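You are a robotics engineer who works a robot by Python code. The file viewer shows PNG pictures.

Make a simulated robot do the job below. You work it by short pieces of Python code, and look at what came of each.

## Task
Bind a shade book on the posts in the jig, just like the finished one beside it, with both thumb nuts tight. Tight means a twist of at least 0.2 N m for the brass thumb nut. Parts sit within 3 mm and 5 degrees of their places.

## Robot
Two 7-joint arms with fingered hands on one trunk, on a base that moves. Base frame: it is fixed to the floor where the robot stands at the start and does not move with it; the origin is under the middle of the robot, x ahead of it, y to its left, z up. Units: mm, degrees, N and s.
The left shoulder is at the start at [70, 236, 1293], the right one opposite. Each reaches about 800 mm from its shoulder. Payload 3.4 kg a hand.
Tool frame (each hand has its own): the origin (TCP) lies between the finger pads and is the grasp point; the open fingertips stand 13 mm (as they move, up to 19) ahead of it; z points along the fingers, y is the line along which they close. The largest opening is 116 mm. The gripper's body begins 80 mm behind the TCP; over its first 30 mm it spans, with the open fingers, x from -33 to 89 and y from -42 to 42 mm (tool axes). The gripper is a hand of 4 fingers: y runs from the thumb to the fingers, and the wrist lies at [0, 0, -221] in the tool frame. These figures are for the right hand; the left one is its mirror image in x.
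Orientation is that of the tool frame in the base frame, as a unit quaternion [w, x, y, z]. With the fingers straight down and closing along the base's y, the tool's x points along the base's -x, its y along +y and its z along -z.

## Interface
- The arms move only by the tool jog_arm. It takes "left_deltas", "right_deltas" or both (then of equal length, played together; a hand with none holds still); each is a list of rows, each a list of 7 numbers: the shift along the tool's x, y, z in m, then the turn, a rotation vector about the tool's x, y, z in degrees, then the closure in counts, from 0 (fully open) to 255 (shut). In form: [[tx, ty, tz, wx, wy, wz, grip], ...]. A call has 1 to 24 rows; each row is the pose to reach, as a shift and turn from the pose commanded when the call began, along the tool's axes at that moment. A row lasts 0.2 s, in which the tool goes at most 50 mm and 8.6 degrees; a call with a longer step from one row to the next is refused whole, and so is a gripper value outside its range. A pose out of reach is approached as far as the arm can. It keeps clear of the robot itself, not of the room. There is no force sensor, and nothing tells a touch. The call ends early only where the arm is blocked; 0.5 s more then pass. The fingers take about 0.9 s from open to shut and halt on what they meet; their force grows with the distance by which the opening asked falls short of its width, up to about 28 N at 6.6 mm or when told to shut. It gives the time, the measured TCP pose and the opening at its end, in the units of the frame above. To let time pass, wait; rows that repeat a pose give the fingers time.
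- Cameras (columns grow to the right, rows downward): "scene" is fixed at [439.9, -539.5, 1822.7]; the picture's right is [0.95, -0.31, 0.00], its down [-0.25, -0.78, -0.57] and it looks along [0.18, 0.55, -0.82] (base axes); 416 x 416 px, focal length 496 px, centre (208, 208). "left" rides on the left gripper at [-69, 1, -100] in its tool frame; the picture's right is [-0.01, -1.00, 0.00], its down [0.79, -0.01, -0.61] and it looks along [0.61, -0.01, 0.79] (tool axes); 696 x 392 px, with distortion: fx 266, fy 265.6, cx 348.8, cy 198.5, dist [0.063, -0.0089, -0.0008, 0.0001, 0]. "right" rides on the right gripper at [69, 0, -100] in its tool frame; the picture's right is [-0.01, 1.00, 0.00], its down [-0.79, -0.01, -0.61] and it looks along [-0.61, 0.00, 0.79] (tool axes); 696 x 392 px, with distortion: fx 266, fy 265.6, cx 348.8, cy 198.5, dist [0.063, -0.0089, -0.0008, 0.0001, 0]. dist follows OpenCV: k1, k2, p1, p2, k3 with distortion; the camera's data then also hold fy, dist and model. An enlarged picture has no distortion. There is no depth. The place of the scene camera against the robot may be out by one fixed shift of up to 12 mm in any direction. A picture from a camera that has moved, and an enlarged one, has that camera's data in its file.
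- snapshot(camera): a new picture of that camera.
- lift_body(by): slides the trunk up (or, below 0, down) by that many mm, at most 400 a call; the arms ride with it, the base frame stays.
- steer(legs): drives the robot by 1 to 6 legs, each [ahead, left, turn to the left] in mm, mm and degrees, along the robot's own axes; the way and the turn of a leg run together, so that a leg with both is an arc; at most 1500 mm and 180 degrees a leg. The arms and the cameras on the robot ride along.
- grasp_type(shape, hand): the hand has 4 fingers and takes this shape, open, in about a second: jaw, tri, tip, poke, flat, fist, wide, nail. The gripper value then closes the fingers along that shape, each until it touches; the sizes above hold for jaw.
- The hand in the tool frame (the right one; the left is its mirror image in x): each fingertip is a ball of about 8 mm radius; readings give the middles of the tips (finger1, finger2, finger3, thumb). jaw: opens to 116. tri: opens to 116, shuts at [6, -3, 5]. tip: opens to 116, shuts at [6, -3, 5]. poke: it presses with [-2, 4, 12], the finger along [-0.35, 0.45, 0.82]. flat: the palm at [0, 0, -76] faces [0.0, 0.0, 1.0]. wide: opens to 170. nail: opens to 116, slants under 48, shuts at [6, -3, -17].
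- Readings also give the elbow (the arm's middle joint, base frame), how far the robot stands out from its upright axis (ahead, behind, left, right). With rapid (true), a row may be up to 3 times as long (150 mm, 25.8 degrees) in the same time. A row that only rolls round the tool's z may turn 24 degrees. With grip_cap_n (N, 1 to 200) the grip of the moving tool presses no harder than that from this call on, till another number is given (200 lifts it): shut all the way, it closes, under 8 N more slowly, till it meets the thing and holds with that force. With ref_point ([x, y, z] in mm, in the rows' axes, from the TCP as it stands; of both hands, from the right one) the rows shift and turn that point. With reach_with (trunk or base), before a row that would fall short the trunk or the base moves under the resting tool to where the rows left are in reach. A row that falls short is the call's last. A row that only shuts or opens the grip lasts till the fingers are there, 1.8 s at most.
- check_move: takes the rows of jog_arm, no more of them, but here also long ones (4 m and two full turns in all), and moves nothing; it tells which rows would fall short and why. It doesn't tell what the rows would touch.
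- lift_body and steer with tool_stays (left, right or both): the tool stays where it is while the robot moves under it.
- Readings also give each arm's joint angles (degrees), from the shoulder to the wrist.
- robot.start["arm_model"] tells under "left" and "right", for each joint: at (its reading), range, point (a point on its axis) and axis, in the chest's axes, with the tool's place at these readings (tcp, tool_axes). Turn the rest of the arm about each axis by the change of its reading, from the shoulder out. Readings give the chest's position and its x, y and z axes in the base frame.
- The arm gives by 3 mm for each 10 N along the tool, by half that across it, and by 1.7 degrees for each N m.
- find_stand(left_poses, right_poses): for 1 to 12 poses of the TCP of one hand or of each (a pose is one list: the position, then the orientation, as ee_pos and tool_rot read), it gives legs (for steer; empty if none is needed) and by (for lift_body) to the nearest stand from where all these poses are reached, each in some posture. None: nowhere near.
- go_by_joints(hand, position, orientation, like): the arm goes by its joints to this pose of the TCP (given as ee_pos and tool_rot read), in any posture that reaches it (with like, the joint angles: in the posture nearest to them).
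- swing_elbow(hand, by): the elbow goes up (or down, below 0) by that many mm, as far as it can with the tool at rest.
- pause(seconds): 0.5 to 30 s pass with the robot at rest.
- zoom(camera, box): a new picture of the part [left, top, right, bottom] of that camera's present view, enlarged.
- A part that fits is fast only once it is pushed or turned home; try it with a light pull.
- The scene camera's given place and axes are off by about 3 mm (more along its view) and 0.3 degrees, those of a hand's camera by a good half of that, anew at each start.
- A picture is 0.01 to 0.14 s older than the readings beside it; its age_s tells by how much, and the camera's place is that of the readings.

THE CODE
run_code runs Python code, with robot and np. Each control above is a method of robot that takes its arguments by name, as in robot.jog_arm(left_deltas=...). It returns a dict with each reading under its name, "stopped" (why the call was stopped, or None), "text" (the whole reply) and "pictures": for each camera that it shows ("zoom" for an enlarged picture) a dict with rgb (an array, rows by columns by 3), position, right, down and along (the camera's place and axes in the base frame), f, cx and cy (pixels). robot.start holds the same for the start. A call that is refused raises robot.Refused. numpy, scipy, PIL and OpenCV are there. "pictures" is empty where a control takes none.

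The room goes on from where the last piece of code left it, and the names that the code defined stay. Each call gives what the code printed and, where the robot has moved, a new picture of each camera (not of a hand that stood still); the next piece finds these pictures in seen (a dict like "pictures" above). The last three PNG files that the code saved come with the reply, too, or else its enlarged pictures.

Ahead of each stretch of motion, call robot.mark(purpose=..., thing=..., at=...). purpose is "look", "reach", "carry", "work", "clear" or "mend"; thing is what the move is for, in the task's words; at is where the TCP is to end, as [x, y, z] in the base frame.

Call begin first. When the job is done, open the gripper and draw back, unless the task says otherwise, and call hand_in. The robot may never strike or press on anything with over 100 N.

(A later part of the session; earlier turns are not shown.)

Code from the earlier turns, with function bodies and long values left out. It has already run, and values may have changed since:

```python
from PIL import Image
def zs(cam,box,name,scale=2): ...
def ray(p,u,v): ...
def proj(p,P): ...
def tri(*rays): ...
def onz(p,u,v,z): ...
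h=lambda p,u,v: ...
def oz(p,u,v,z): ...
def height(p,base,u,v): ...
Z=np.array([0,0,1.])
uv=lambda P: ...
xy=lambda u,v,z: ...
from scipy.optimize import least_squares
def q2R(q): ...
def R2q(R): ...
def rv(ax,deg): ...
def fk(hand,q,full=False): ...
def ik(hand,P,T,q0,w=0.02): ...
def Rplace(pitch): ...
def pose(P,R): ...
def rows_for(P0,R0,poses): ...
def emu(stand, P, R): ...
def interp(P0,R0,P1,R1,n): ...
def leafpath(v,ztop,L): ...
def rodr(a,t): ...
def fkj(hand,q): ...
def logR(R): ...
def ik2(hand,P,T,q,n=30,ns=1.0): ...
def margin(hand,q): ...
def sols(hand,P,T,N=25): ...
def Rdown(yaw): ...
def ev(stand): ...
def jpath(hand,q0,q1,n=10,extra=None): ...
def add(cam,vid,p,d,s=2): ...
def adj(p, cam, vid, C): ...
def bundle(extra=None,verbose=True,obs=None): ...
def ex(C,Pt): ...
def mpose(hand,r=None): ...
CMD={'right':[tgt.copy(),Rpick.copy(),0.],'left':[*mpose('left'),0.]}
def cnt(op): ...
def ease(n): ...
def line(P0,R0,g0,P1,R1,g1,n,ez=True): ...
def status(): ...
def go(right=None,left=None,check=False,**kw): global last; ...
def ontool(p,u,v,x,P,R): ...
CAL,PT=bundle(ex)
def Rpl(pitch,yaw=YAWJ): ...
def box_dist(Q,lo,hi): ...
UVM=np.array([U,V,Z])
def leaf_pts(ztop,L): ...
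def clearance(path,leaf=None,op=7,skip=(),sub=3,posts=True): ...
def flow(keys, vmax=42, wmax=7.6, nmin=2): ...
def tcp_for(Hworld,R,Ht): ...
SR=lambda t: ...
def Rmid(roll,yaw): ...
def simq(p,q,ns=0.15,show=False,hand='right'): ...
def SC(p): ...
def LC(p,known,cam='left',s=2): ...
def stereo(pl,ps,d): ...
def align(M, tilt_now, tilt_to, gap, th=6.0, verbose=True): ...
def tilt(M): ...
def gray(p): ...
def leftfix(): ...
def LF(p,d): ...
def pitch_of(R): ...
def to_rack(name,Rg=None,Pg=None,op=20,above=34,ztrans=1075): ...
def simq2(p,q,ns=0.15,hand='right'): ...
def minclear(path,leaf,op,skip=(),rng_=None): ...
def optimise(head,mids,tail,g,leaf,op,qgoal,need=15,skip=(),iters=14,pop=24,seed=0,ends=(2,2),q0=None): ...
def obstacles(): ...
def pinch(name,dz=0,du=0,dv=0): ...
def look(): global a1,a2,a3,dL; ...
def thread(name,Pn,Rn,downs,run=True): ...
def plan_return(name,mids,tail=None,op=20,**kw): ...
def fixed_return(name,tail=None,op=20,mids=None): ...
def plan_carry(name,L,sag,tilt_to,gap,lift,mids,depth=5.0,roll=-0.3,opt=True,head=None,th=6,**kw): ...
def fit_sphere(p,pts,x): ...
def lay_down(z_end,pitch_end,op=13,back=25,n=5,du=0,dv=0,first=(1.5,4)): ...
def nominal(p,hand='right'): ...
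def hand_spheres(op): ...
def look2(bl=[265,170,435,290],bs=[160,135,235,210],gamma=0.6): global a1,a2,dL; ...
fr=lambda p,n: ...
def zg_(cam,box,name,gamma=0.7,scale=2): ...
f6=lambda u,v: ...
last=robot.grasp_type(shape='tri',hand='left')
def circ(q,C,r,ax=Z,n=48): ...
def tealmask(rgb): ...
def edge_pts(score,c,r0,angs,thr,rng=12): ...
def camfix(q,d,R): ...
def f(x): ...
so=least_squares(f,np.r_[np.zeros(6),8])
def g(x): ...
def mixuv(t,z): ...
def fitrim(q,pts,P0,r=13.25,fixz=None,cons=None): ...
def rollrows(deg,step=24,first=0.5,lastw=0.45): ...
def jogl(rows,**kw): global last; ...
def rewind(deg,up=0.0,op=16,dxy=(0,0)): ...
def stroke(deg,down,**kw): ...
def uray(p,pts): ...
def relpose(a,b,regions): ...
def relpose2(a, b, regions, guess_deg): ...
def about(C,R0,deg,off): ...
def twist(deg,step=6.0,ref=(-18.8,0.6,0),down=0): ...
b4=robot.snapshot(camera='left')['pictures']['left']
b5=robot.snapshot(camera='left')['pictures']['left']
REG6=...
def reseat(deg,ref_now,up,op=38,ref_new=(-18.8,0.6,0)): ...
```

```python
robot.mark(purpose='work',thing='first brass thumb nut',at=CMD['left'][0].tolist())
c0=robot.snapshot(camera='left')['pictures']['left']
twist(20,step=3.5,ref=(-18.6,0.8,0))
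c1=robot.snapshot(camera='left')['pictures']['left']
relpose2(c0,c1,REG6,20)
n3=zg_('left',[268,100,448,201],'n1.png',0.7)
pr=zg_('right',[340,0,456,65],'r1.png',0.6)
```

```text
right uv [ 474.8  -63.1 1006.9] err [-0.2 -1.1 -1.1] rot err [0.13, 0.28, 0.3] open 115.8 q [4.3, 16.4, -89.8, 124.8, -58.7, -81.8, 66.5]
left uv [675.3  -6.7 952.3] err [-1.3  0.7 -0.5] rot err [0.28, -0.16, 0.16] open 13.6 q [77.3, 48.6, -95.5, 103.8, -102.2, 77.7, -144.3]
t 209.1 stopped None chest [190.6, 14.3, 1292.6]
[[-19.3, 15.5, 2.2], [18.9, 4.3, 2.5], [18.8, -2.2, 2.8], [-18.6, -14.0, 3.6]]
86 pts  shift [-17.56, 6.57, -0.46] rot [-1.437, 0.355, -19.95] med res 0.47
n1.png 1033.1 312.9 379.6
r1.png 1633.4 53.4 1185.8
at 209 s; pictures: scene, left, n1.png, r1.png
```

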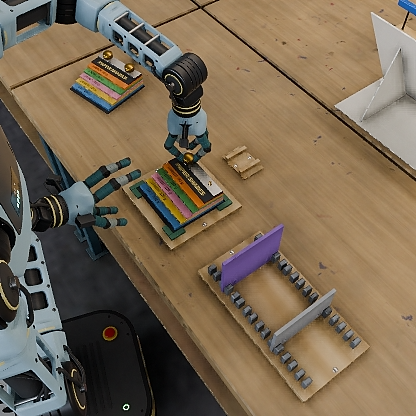

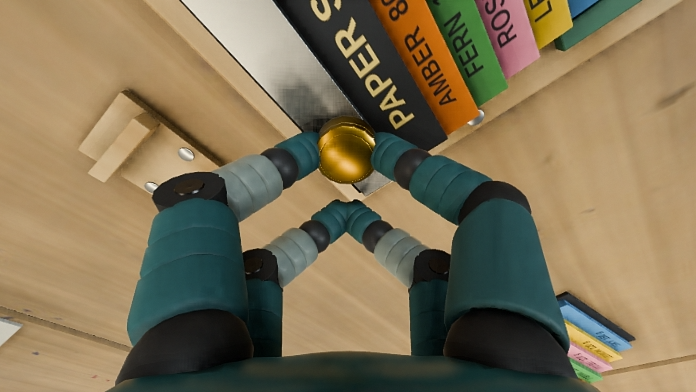

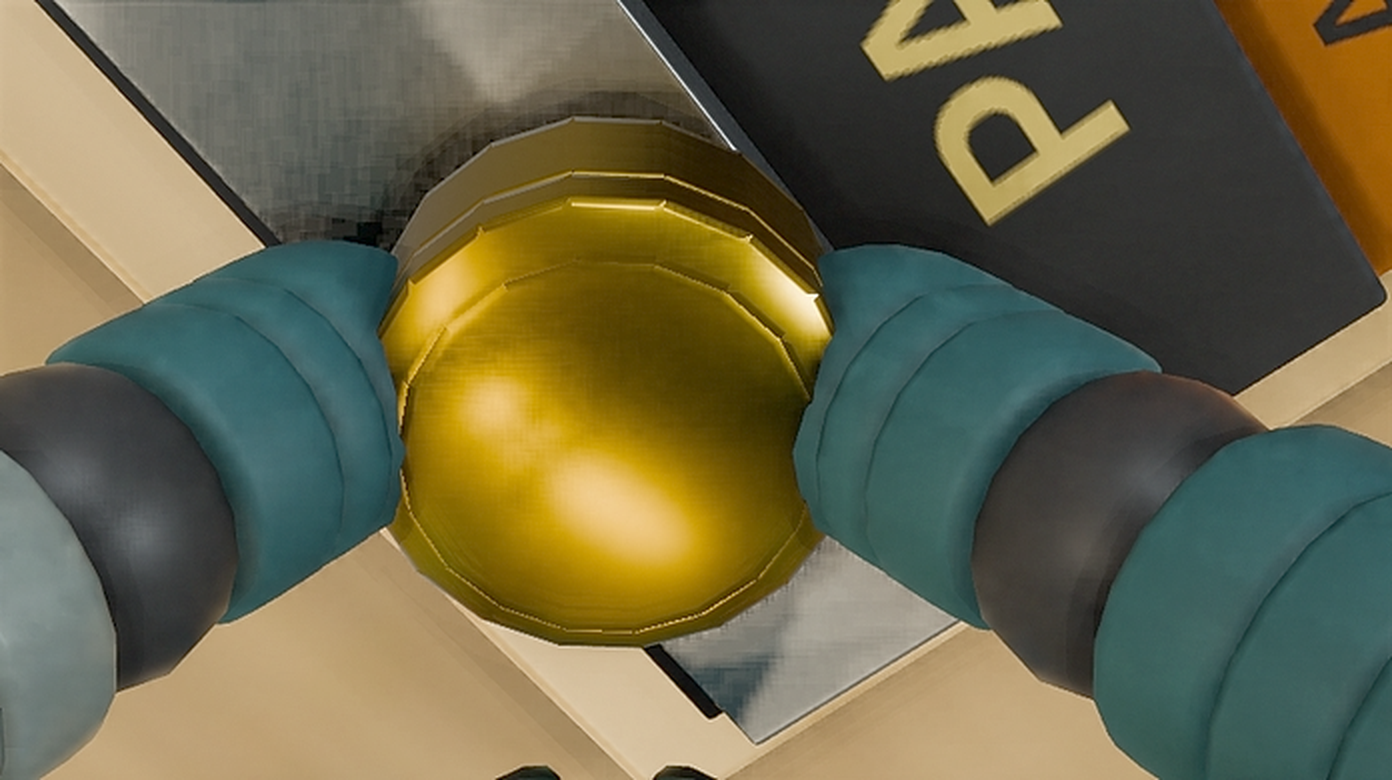

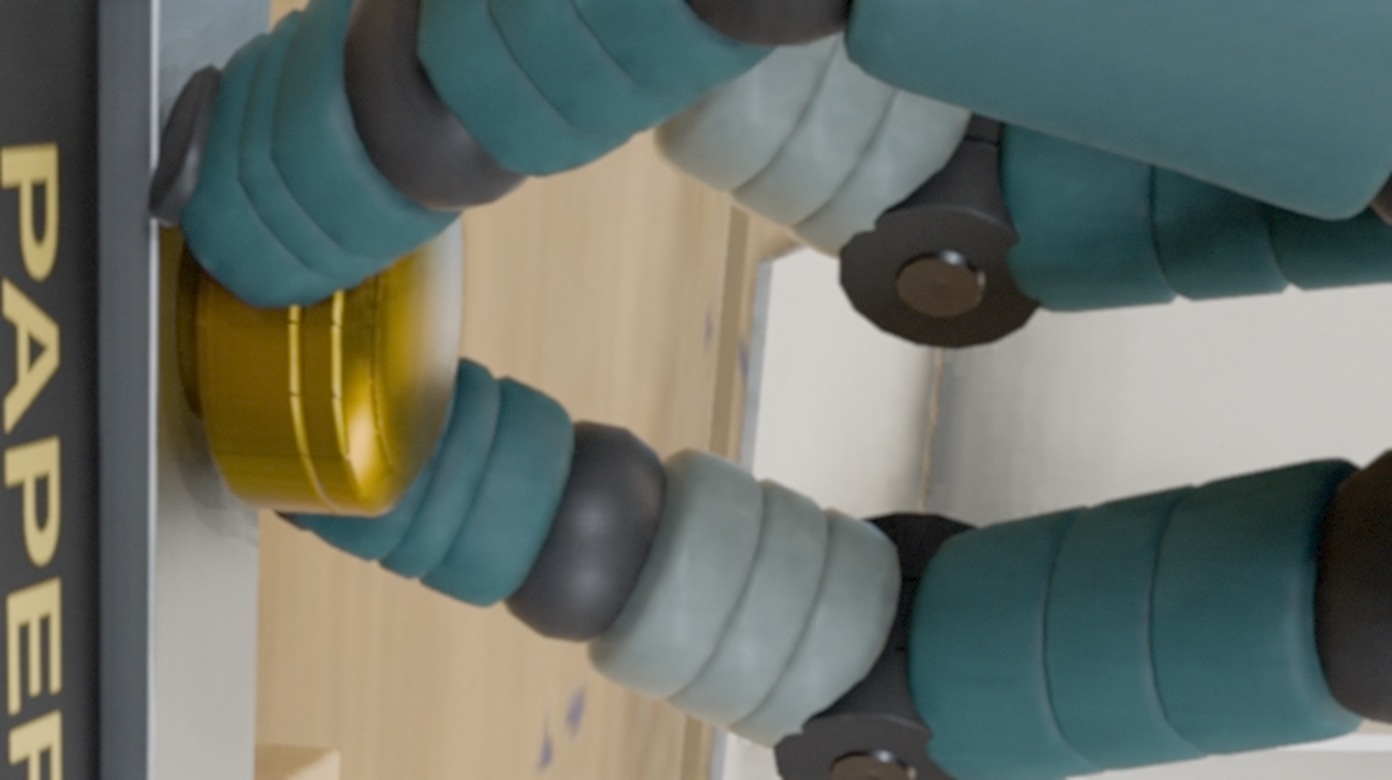

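```python
robot.mark(purpose='work',thing='first brass thumb nut',at=CMD['left'][0].tolist())
twist(18,step=4.5,ref=(-18.6,0.8,0),down=0.5)
c2=robot.snapshot(camera='left')['pictures']['left']
n3=zg_('left',[268,100,448,201],'n1.png',0.7)
pr=zg_('right',[340,0,456,65],'r1.png',0.6)
```

```text
right uv [ 475.6  -63.2 1007.2] err [ 0.6 -1.2 -0.8] rot err [0.11, 0.19, 0.32] open 115.8 q [4.4, 16.4, -89.8, 124.7, -58.6, -81.8, 66.5]
left uv [676.8 -14.2 952.9] err [-3.8 -2.5  0.6] rot err [-0.34, -0.04, 0.17] open 13.6 q [77.6, 47.7, -95.9, 102.5, -101.6, 76.9, -162.7]
t 210.5 stopped None chest [189.9, 14.2, 1294.3]
[[-19.3, 15.5, 2.2], [18.9, 4.3, 2.5], [18.8, -2.2, 2.8], [-18.9, -13.1, 1.8]]
n1.png 1033.1 312.9 379.6
r1.png 1633.4 53.4 1185.8
at 210 s; pictures: scene, left, n1.png, r1.png
```

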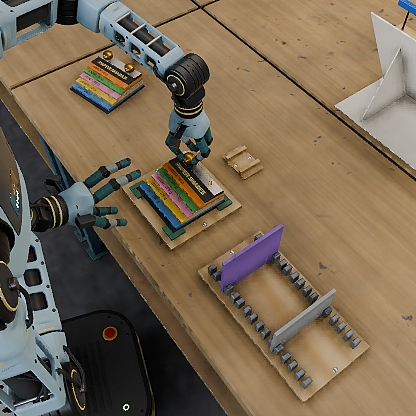

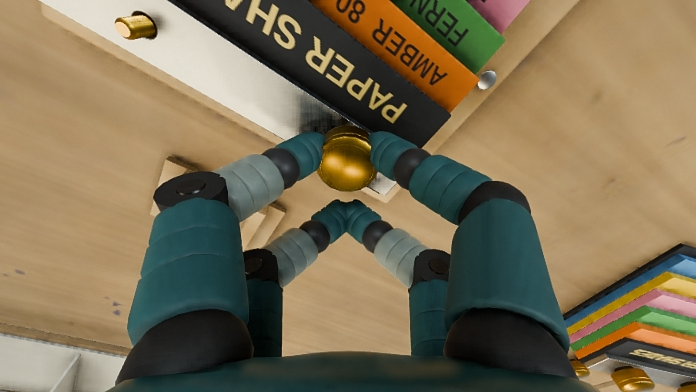

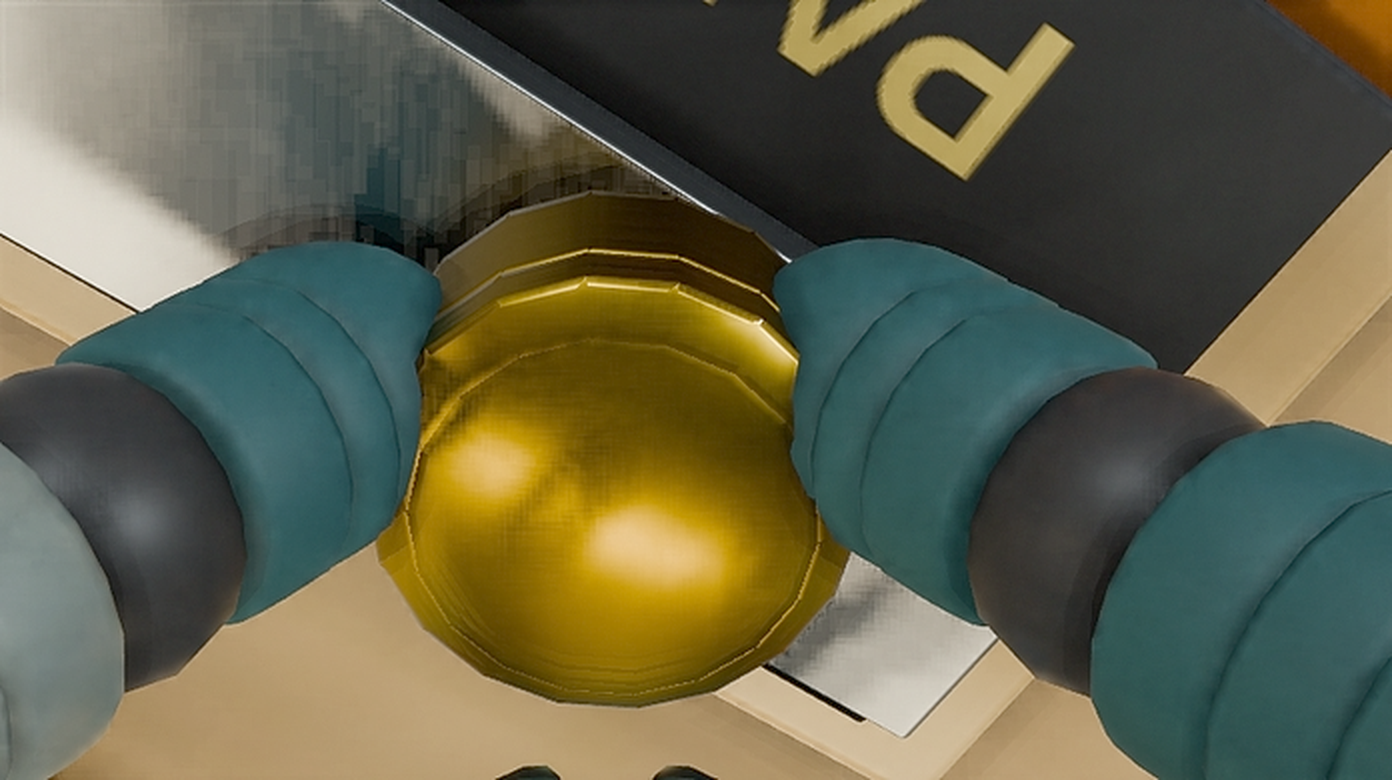

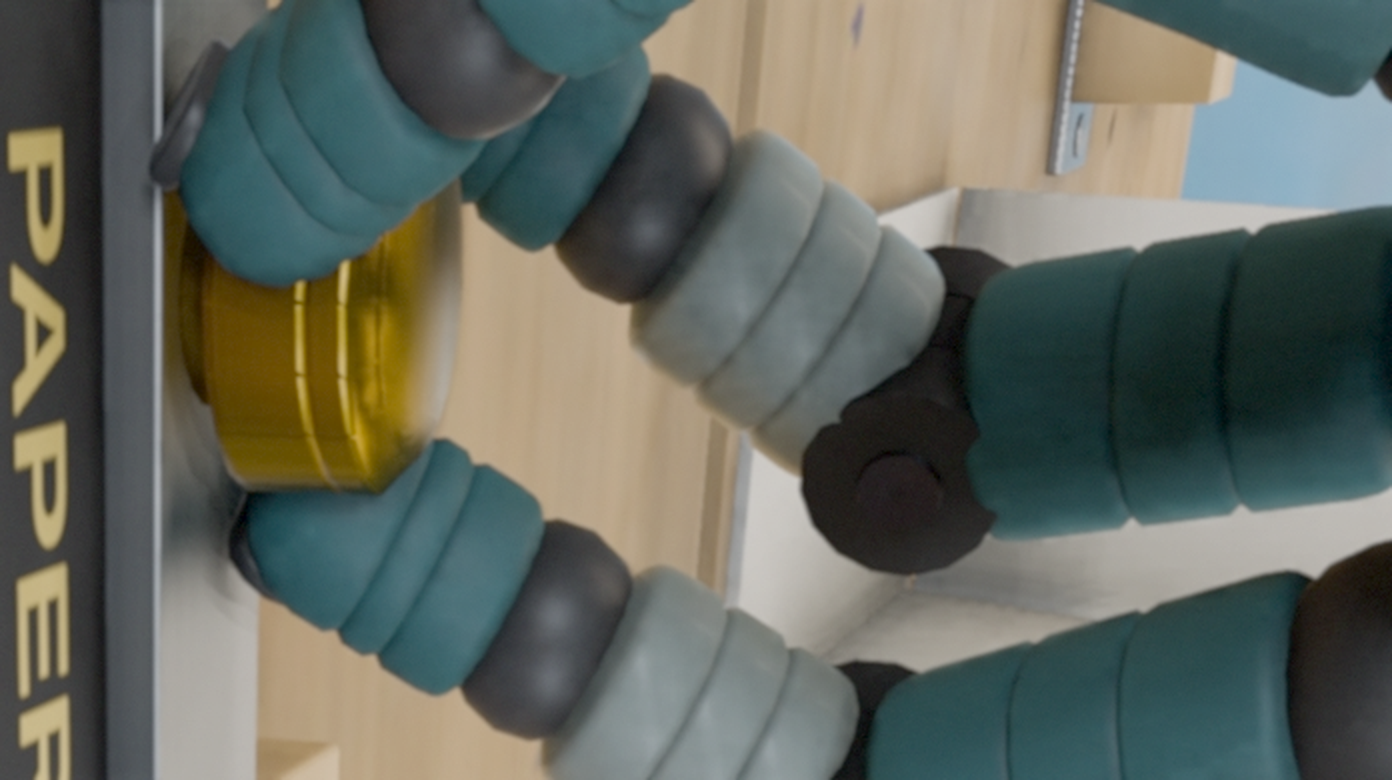

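```python
Pc,Rc,gc=CMD['left']
robot.mark(purpose='clear',thing='first brass thumb nut',at=(Pc+32*Z).tolist())
d=xy(-1.2,-1.2,0)
path=[(Pc+d*0.6,Rc,cnt(12)),(Pc+d,Rc,cnt(18)),(Pc+d+0.3*Z,Rc,cnt(22)),(Pc+d*0.8+0.8*Z,Rc,cnt(26)),(Pc+d*0.4+2*Z,Rc,cnt(34)),(Pc+4*Z,Rc,cnt(42)),(Pc+14*Z,Rc,cnt(44)),(Pc+26*Z,Rc,cnt(44)),(Pc+32*Z,Rc,cnt(44))]
go(left=path)
pr=zg_('right',[320,0,440,150],'r1.png',0.8)
ps=zs('scene',[120,140,250,255],'s1.png')
pr2=zg_('right',[340,0,456,65],'r2.png',0.6)
```

```text
right uv [ 475.4  -62.1 1008.3] err [ 0.4 -0.1  0.3] rot err [0.13, 0.28, 0.3] open 115.8 q [4.4, 16.4, -89.8, 124.8, -58.7, -81.8, 66.5]
left uv [678.1 -11.  984.4] err [-2.5  0.6  0.1] rot err [-0.34, -0.04, 0.17] open 43.8 q [80.5, 49.2, -93.8, 104.9, -99.0, 80.6, -162.7]
t 213.1 stopped None chest [191.1, 16.4, 1294.6]
r1.png 717.7 264.8 519.3
s1.png (416, 416, 3) {'f': 1587.8, 'cx': 281.6, 'cy': 241.6}
r2.png 1633.4 53.4 1185.8
at 213 s; pictures: scene, left, r1.png, s1.png, r2.png
```

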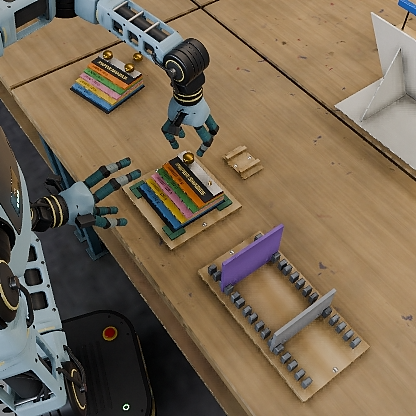

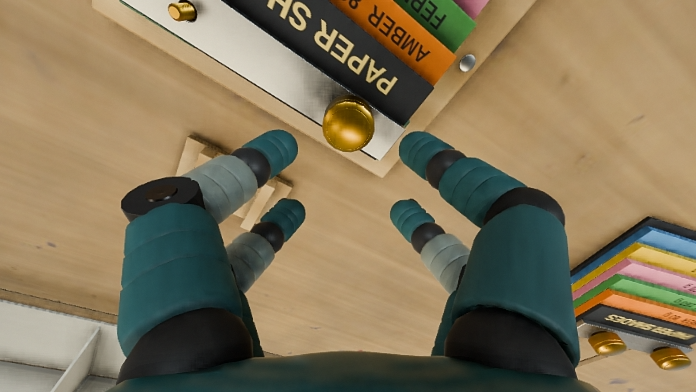

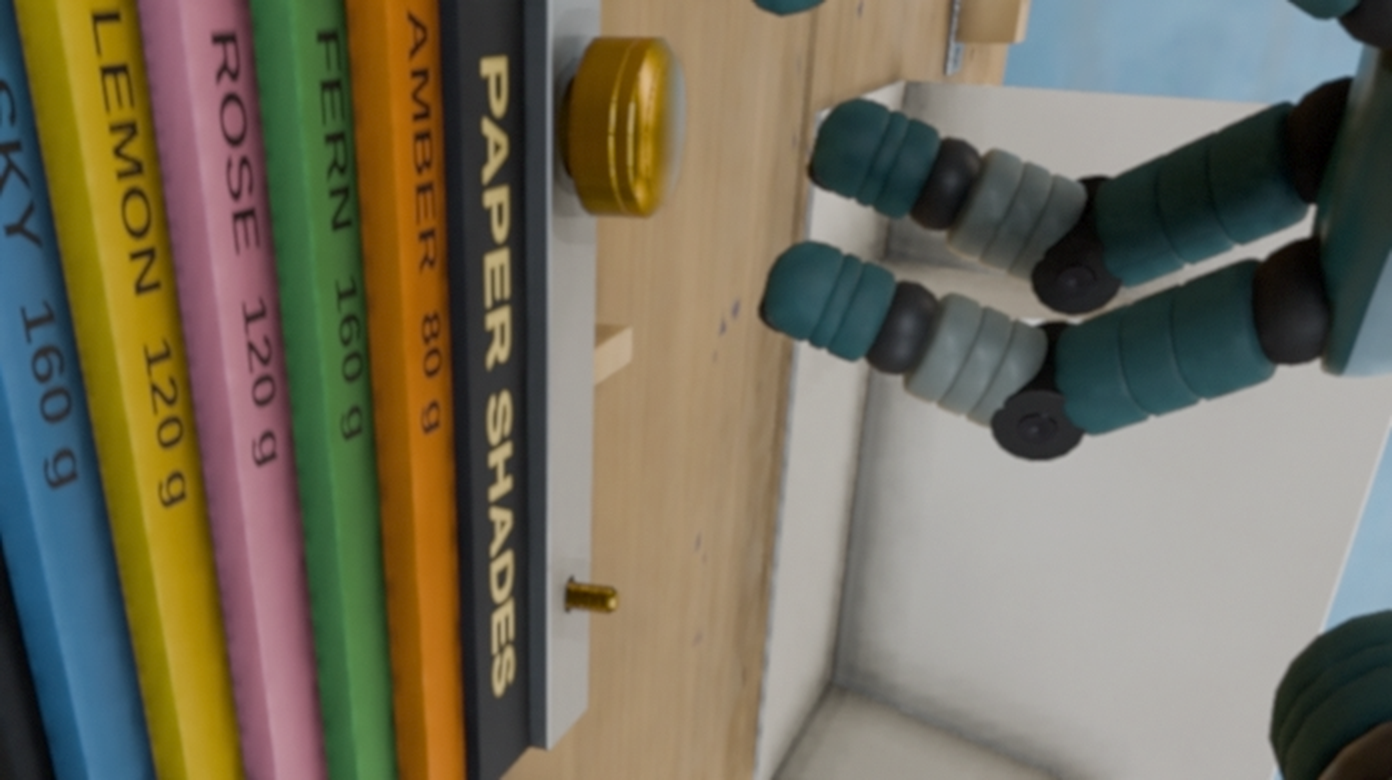

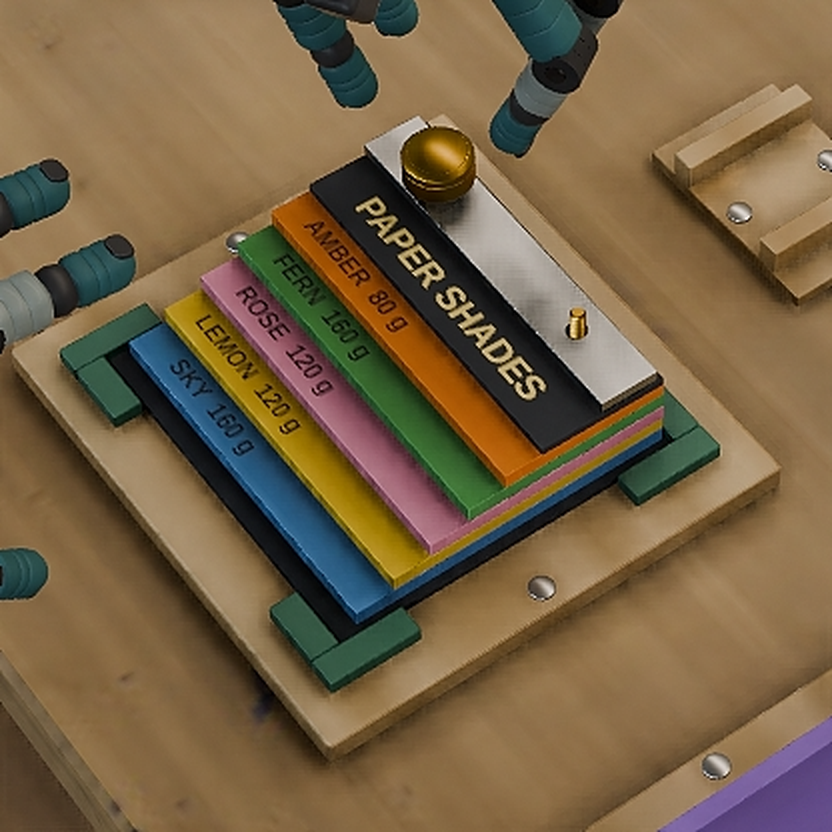

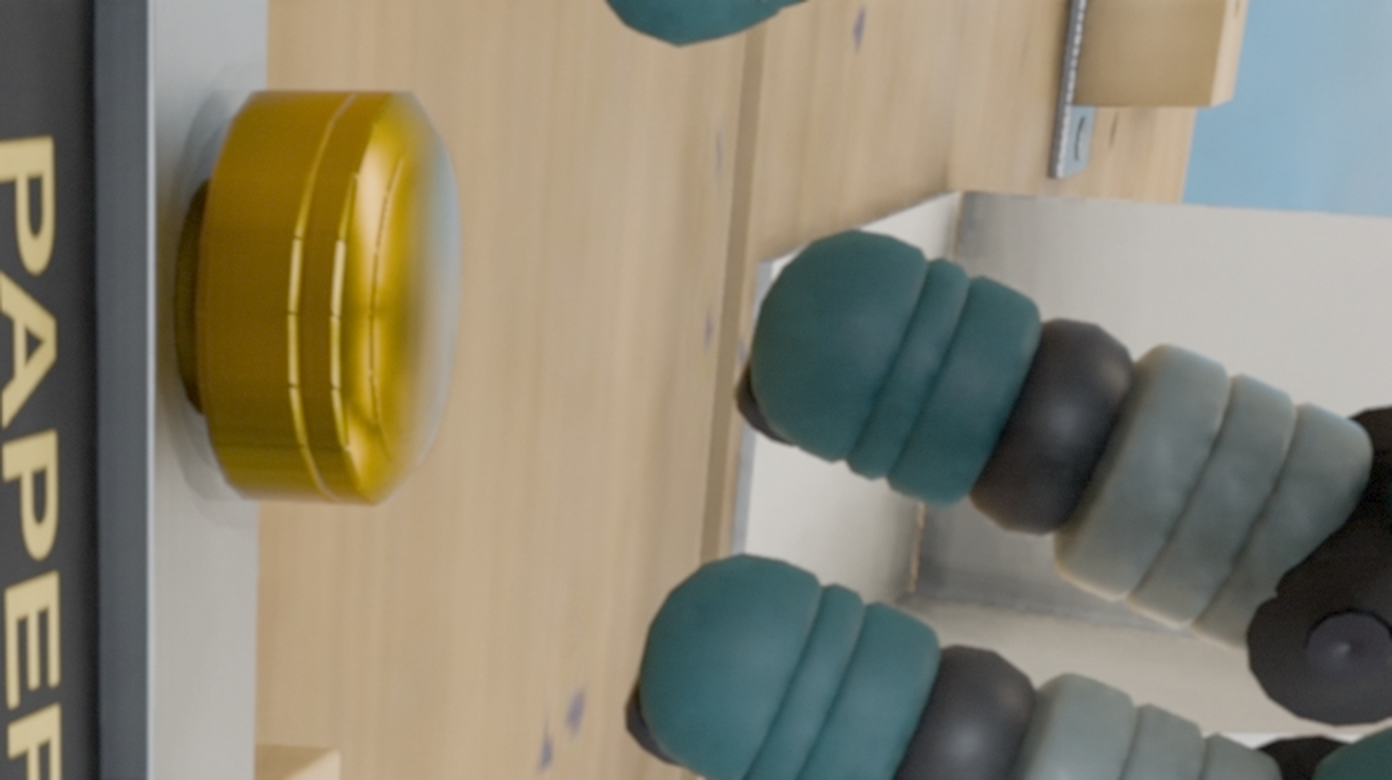

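```python
ps=zs('scene',[95,35,165,105],'s2.png')
q=SC(ps)
print(2*proj(q,xy(794,420,898.2)),2*proj(q,xy(797,422,898.2)))
Pc,Rc,gc=CMD['left']
yaw0=np.degrees(logR(Rc@Rdown(0).T))[2];print(yaw0)
from scipy.interpolate import PchipInterpolator
def rollpath(keys,yaw0,yaw1,n,g0,g1,endhold=0.15):
    Ps=np.array(keys);s=np.r_[0,np.cumsum(np.linalg.norm(np.diff(Ps,axis=0),axis=1))];f=PchipInterpolator(s/s[-1],Ps@UVM.T)
    out=[]
    for t in ease(n):
        tr=min(1,t/(1-endhold));tr=tr if tr<0.8 else 0.8+0.2*(1-(1-min(1,(t/(1-endhold)-0.8)/0.4))**2)/1 if False else tr
        out.append((f(t)@UVM,Rdown(yaw0+(yaw1-yaw0)*t),g0+(g1-g0)*t))
    return out
H2=xy(797,421.5,926)
path=rollpath([Pc,xy(700,60,1005),xy(780,300,1005),xy(795,405,975),H2],yaw0,165,19,gc,cnt(40))
dd=np.diff(np.array([Pc]+[p[0] for p in path]),axis=0);print(np.linalg.norm(dd,axis=1).round(), (165-yaw0)*np.diff(np.r_[0,ease(19)]).max())
for p in path: print(uv(p[0]),end=' ')
simq(path,last['left_joint angles'],hand='left')
go(left=path,check=True)
```

```text
s2.png (416, 416, 3) {'f': 2948.8, 'cx': 671.5, 'cy': 1028.1}
[509.5 247.5] [515.6 238.5]
-148.00000000000023
[15. 19. 22. 24. 27. 29. 31. 32. 33. 33. 32. 31. 32. 33. 28. 20. 17. 20. 18.] 20.580696894591096
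[684.2   2.2 989.6] [688.7  19.4 996.2] [ 694.2   39.7 1002.5] [ 700.8   62.7 1005. ] [ 708.9   88.1 1005. ] [ 718.6  115.3 1005. ] [ 729.4  144.1 1005. ] [ 740.9  174.  1005. ] [ 752.3  204.6 1005. ] [ 762.9  235.4 1005. ] [ 772.1  266.  1005. ] [ 779.2  296.  1005. ] [ 784.6  327.3 1002.9] [789.2 359.4 996.2] [792.7 386.  986.9] [794.8 403.3 976.6] [796.  412.7 962.4] [796.7 418.7 943.3] [797.  421.5 926. ] rows 19 err 0.0 margin 16 maxstep 15 end [ 67.8  67.3 -90.1  41.2 -79.8  70.2  65.5]
left hand would fall short: row 11 (row 11: joint 7 at its end (1 is at the shoulder); short by 22.0 mm and 207.0 degrees; another posture of the arm reaches the last pose; with reach_with the robot looks for a place from which the rows are in reach)
at 213 s; pictures: scene, s2.png
```

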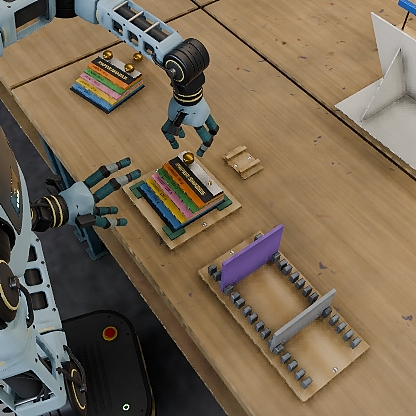

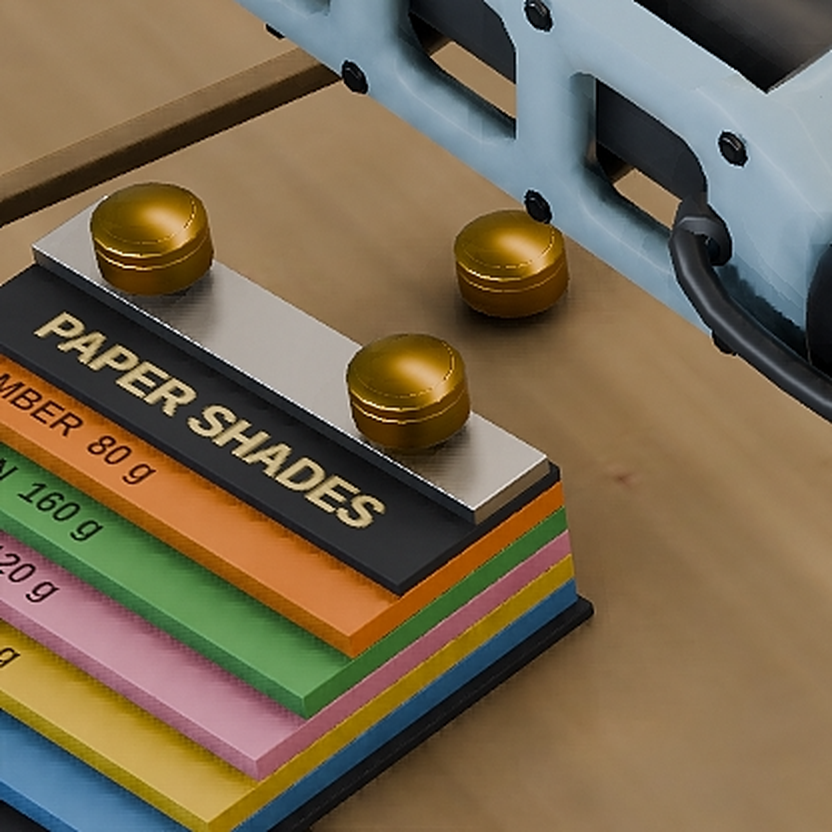

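```python
H2=xy(797.2,420.3,926)
path=rollpath([Pc,xy(700,60,1005),xy(780,300,1005),xy(795,405,975),H2],yaw0,165,19,gc,cnt(40))
rows=[[*(Rc.T@(p[0]-Pc)/1000),0,0,-(165-yaw0)*t,p[2]] for p,t in zip(path,ease(19))]
rows=[[float(x) for x in r] for r in rows]
t=robot.check_move(left_deltas=rows)['text'];print(t.split('\n')[0])
if t.startswith('every row'):
    robot.mark(purpose='reach',thing='second brass thumb nut',at=H2.tolist())
    jogl(rows,rapid=True)
    pl=zs('left',[268,80,448,260],'l2.png')
```

```text
every row is in reach
right uv [ 475.4  -61.9 1008.3] err [0.4 0.1 0.3] rot err [0.13, 0.28, 0.3] open 115.8 q [4.4, 16.7, -89.8, 124.8, -58.7, -81.7, 66.6]
left uv [796.1 420.4 926.6] err [-1.1  0.1  0.6] rot err [-0.14, -0.08, 0.27] open 41.6 q [66.3, 68.8, -86.8, 44.0, -81.9, 70.6, 67.2]
t 217.6 stopped None chest [189.0, 17.4, 1293.9]
[[-18.9, 27.9, 4.6], [18.6, 27.5, 4.5], [18.8, -28.6, 5.4], [-17.7, -28.9, 4.2]]
l2.png (390, 696, 3) {'f': 580.3, 'cx': 328.2, 'cy': 255.4}
at 218 s; pictures: scene, left, l2.png
```

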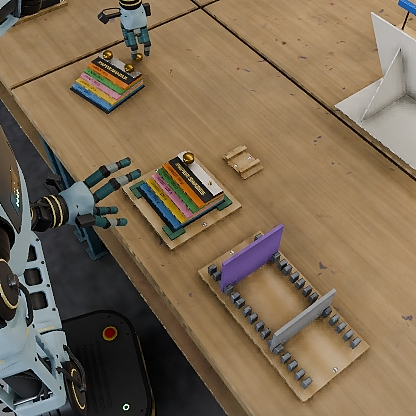

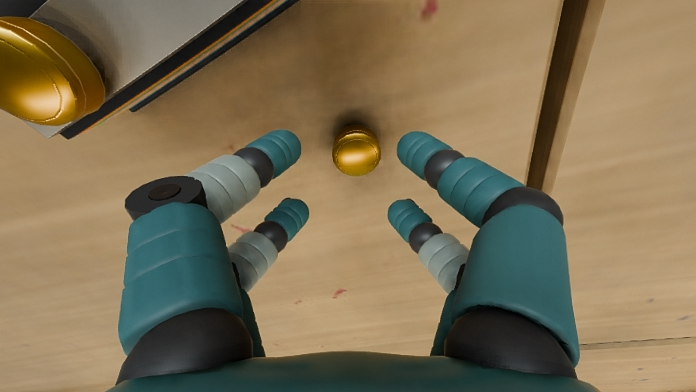

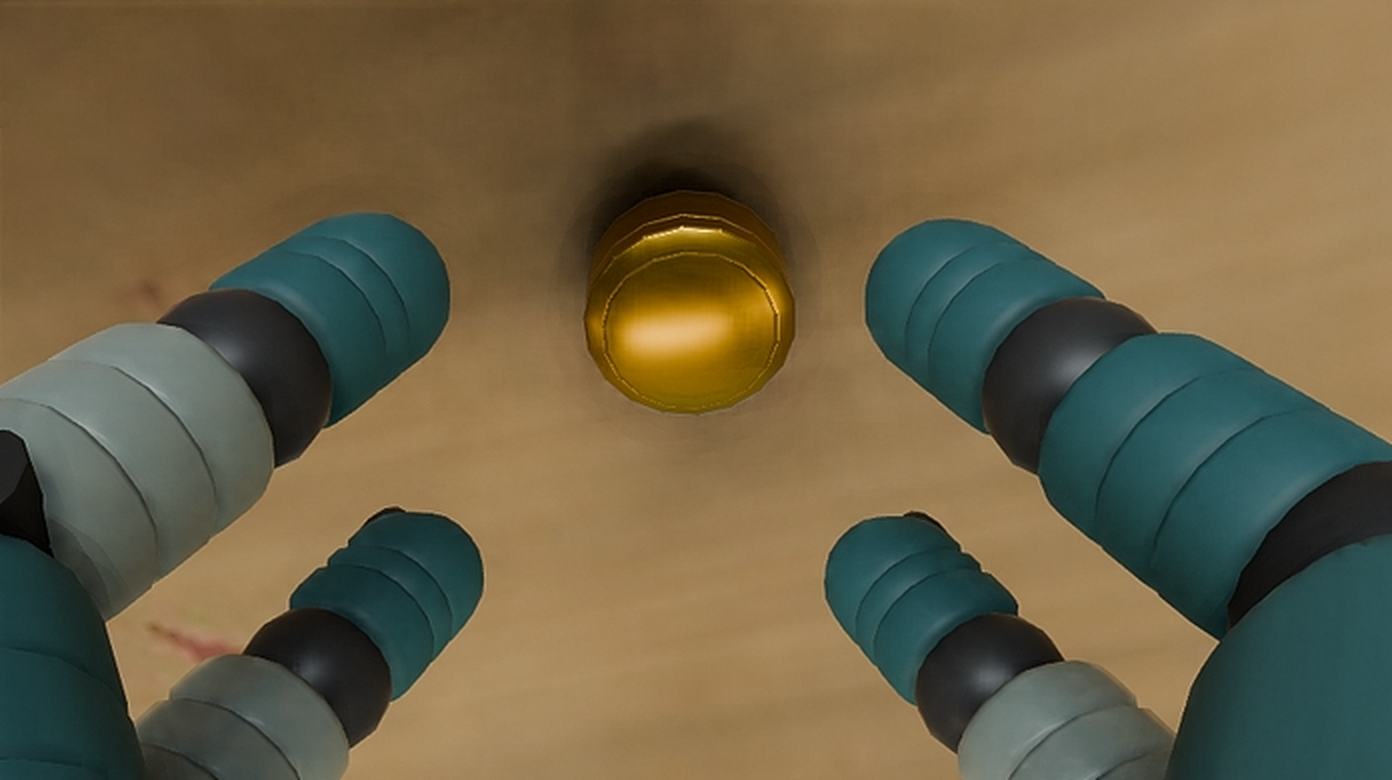

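```python
P,R=mpose('left')
qq=camfix(nominal(pl,'left'),so.x,R)
rim=[(584,320),(795,318),(692,414),(619,387),(765,385),(686,214),(614,246),(762,243)]
def g(x):
    return [np.linalg.norm((oz(qq,a,b,x[2])-x))-13.3 for a,b in rim]+[(x[2]-898.2)/3]
s2=least_squares(g,np.r_[P[:2],898.2]);off=R.T@(s2.x-P);print(uv(s2.x),s2.fun.round(2),off)
def g(x):
    return [np.linalg.norm((oz(qq,a,b,898.2)-np.r_[x[:2],898.2]))-x[2] for a,b in rim]
s3=least_squares(g,np.r_[P[:2],13.3]);off=R.T@(np.r_[s3.x[:2],898.2]-P);print(s3.x,off)
Pc,Rc,gc=CMD['left']
Pt=Pc+R@np.array([off[0]+0.3,off[1],0]);Pt[2]=897.7
print(uv(Pc),uv(Pt))
robot.mark(purpose='reach',thing='second brass thumb nut',at=Pt.tolist())
mid=Pt.copy();mid[2]+=12
go(left=flow([(Pc,Rc,gc),(mid,Rc,cnt(32)),(Pt,Rc,cnt(22))],vmax=12))
pl=zs('left',[268,110,448,290],'l2.png')
```

```text
[794.4 425.3 899.4] [-0.1 -0.3  0.6 -0.1  0.3  0.6  0.2 -0.   0.4] [-2.9 -4.3 27.2]
[620.2 654.3  13.6] [-2.3 -4.3 28.4]
[797.2 420.3 926. ] [796.4 425.  897.7]
right uv [ 475.5  -62.  1008.3] err [0.5 0.  0.3] rot err [0.13, 0.28, 0.3] open 115.8 q [4.4, 16.6, -89.8, 124.8, -58.6, -81.7, 66.6]
left uv [795.7 425.9 898.1] err [-0.7  0.9  0.4] rot err [-0.03, -0.11, 0.15] open 20.6 q [62.6, 64.3, -86.3, 36.1, -79.3, 67.9, 62.9]
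t 219.7 stopped None chest [189.2, 17.5, 1293.9]
l2.png (390, 696, 3) {'f': 579.0, 'cx': 328.3, 'cy': 191.3}
at 220 s; pictures: scene, left, l2.png
```

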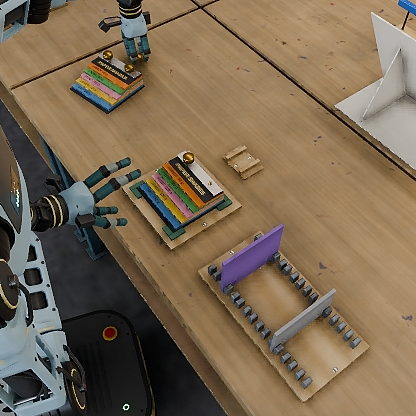

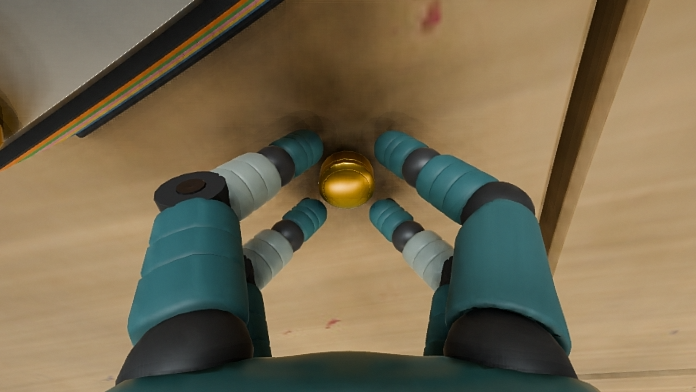

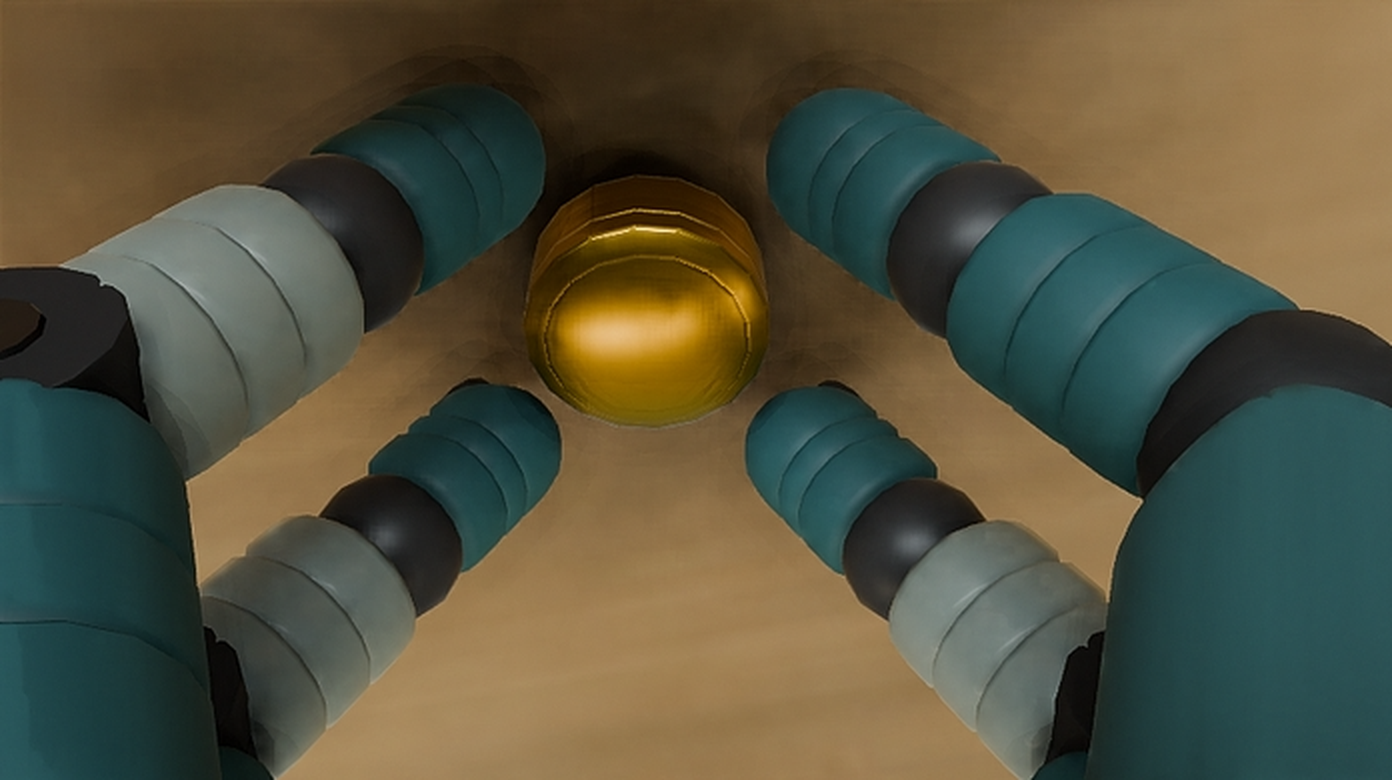

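```python
Pc,Rc,gc=CMD['left']
P1=Pc+Rc@np.array([0,0.8,0.3])
robot.mark(purpose='reach',thing='second brass thumb nut',at=P1.tolist())
go(left=[(P1,Rc,cnt(10)),(P1,Rc,255)])
print(last['left_fingertips'])
HOVB=PT['B']+xy(3.5,0,22.0)
robot.mark(purpose='carry',thing='second brass thumb nut',at=HOVB.tolist())
go(left=line(P1,Rc,255,P1+18*Z,Rc,255,3))
print(last['left_fingertips'])
pl=zs('left',[288,130,408,250],'l2.png')
ps=zs('scene',[165,135,235,205],'s0.png')
prB=zg_('right',[340,75,456,140],'r0.png',0.6)
```

```text
right uv [ 475.7  -61.8 1008.2] err [0.7 0.2 0.2] rot err [0.13, 0.28, 0.3] open 115.8 q [4.4, 16.6, -89.8, 124.8, -58.6, -81.7, 66.6]
left uv [795.1 423.6 897.2] err [-1.  -0.7 -0.2] rot err [-0.03, -0.11, 0.15] open 0.0 q [62.5, 64.8, -86.4, 37.1, -79.4, 67.7, 63.5]
t 221.3 stopped None chest [189.3, 17.6, 1293.9]
[[-18.7, 3.9, 3.0], [18.5, 3.1, 2.3], [18.9, -2.7, 2.4], [-18.4, -3.1, 3.0]]
right uv [ 475.6  -62.  1008.2] err [ 0.6 -0.   0.2] rot err [0.13, 0.28, 0.3] open 115.8 q [4.4, 16.7, -89.8, 124.8, -58.7, -81.6, 66.7]
left uv [795.  423.2 915.4] err [-1.2 -1.1 -0. ] rot err [-0.03, -0.11, 0.15] open 0.0 q [67.5, 67.7, -91.8, 41.7, -78.2, 68.4, 65.5]
t 222.5 stopped None chest [189.3, 17.5, 1294.3]
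[[-18.7, 3.4, 5.1], [18.5, 3.1, 2.3], [18.9, -2.7, 2.4], [-19.2, -1.1, 1.1]]
l2.png (390, 696, 3) {'f': 865.2, 'cx': 350.5, 'cy': 222.1}
s0.png (416, 416, 3) {'f': 2948.8, 'cx': 255.5, 'cy': 433.8}
r0.png 1614.1 53.5 740.0
at 222 s; pictures: scene, left, l2.png, s0.png, r0.png
```

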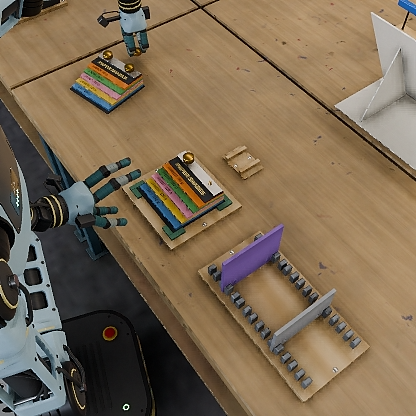

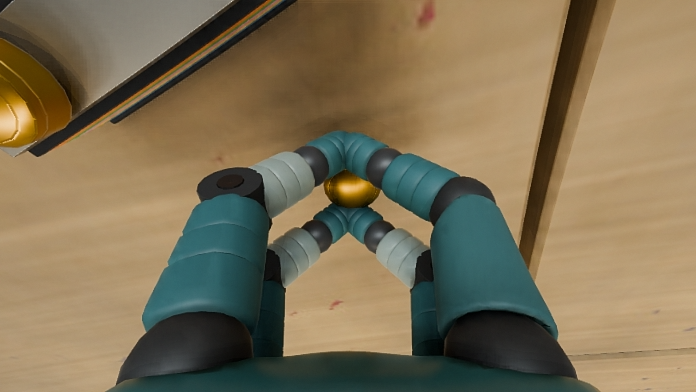

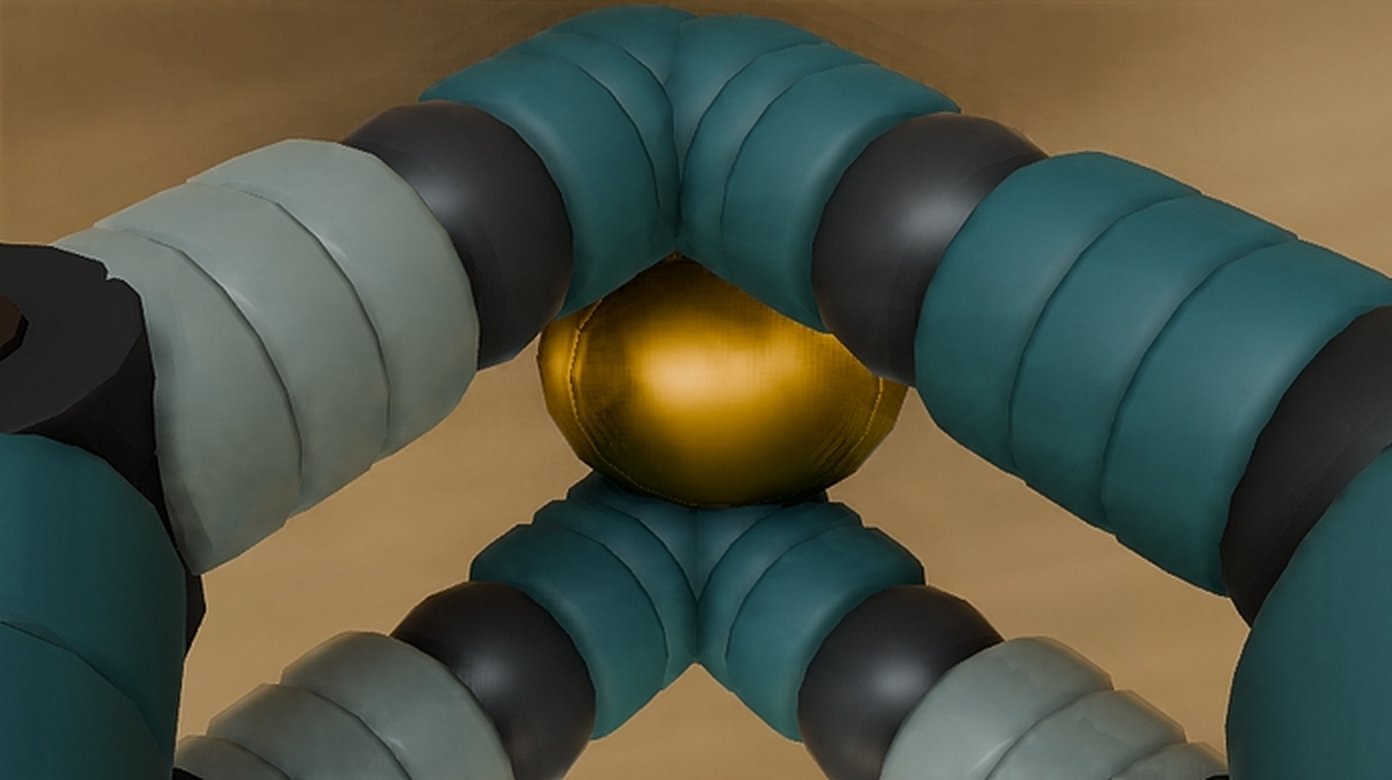

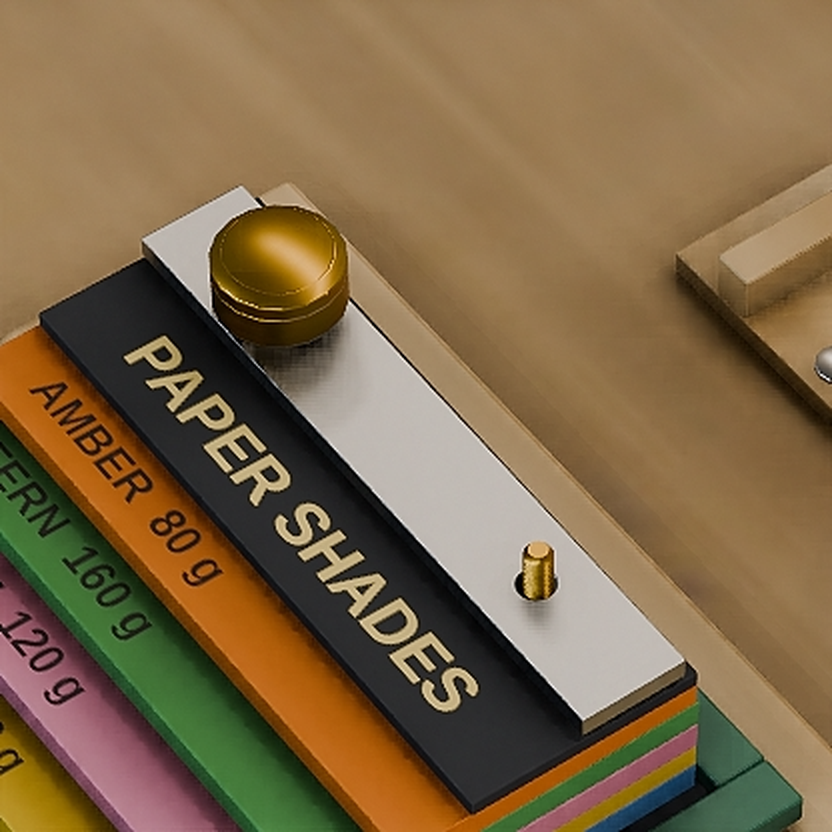

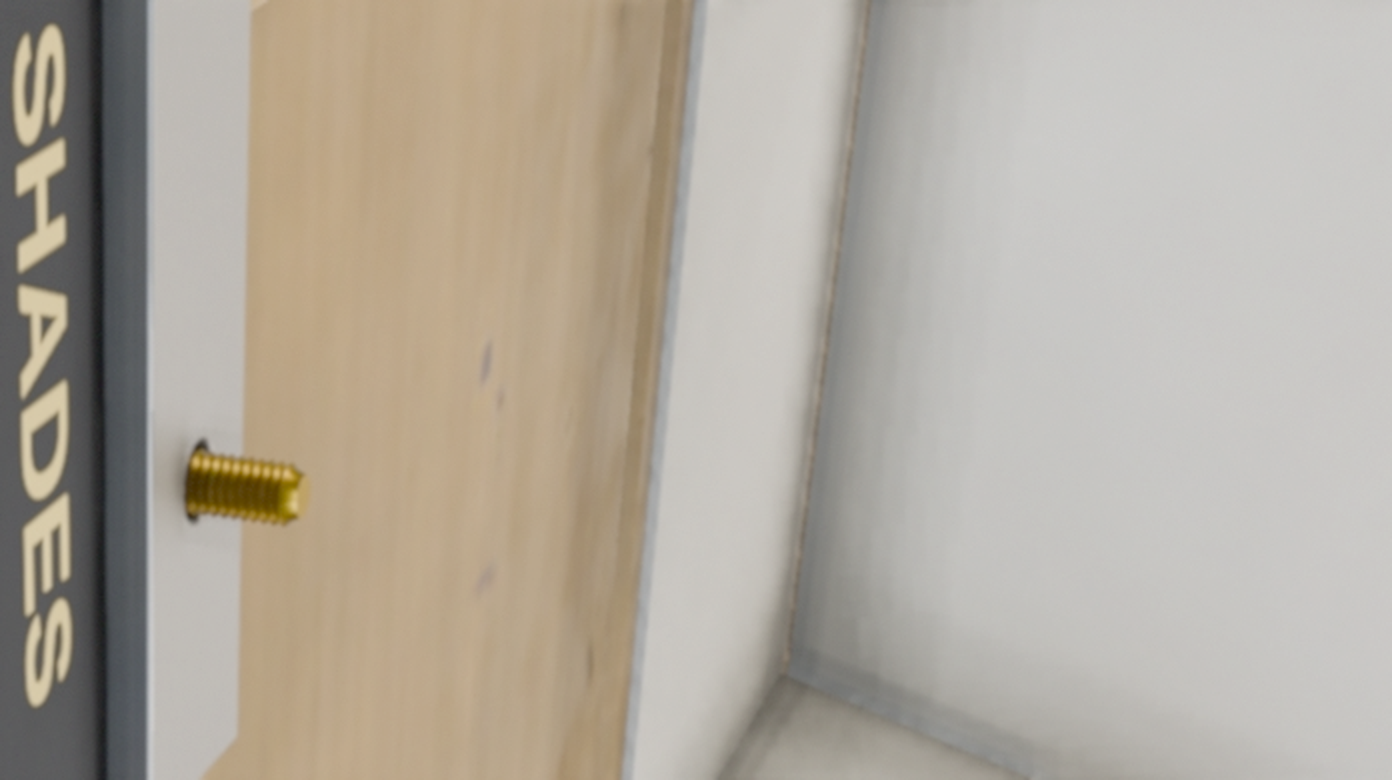

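```python
ps=zg_('scene',[100,20,170,90],'s2.png',0.7)
Image.open('s2.png').crop((300,250,580,480)).resize((1120,920),Image.LANCZOS).save('s2c.png')
n3=zg_('left',[290,155,406,220],'n1.png',0.55)
```

```text
s2.png 2948.8 641.8 1117.3
n1.png 1594.4 352.8 260.3
at 222 s; pictures: s2.png, s2c.png, n1.png
```

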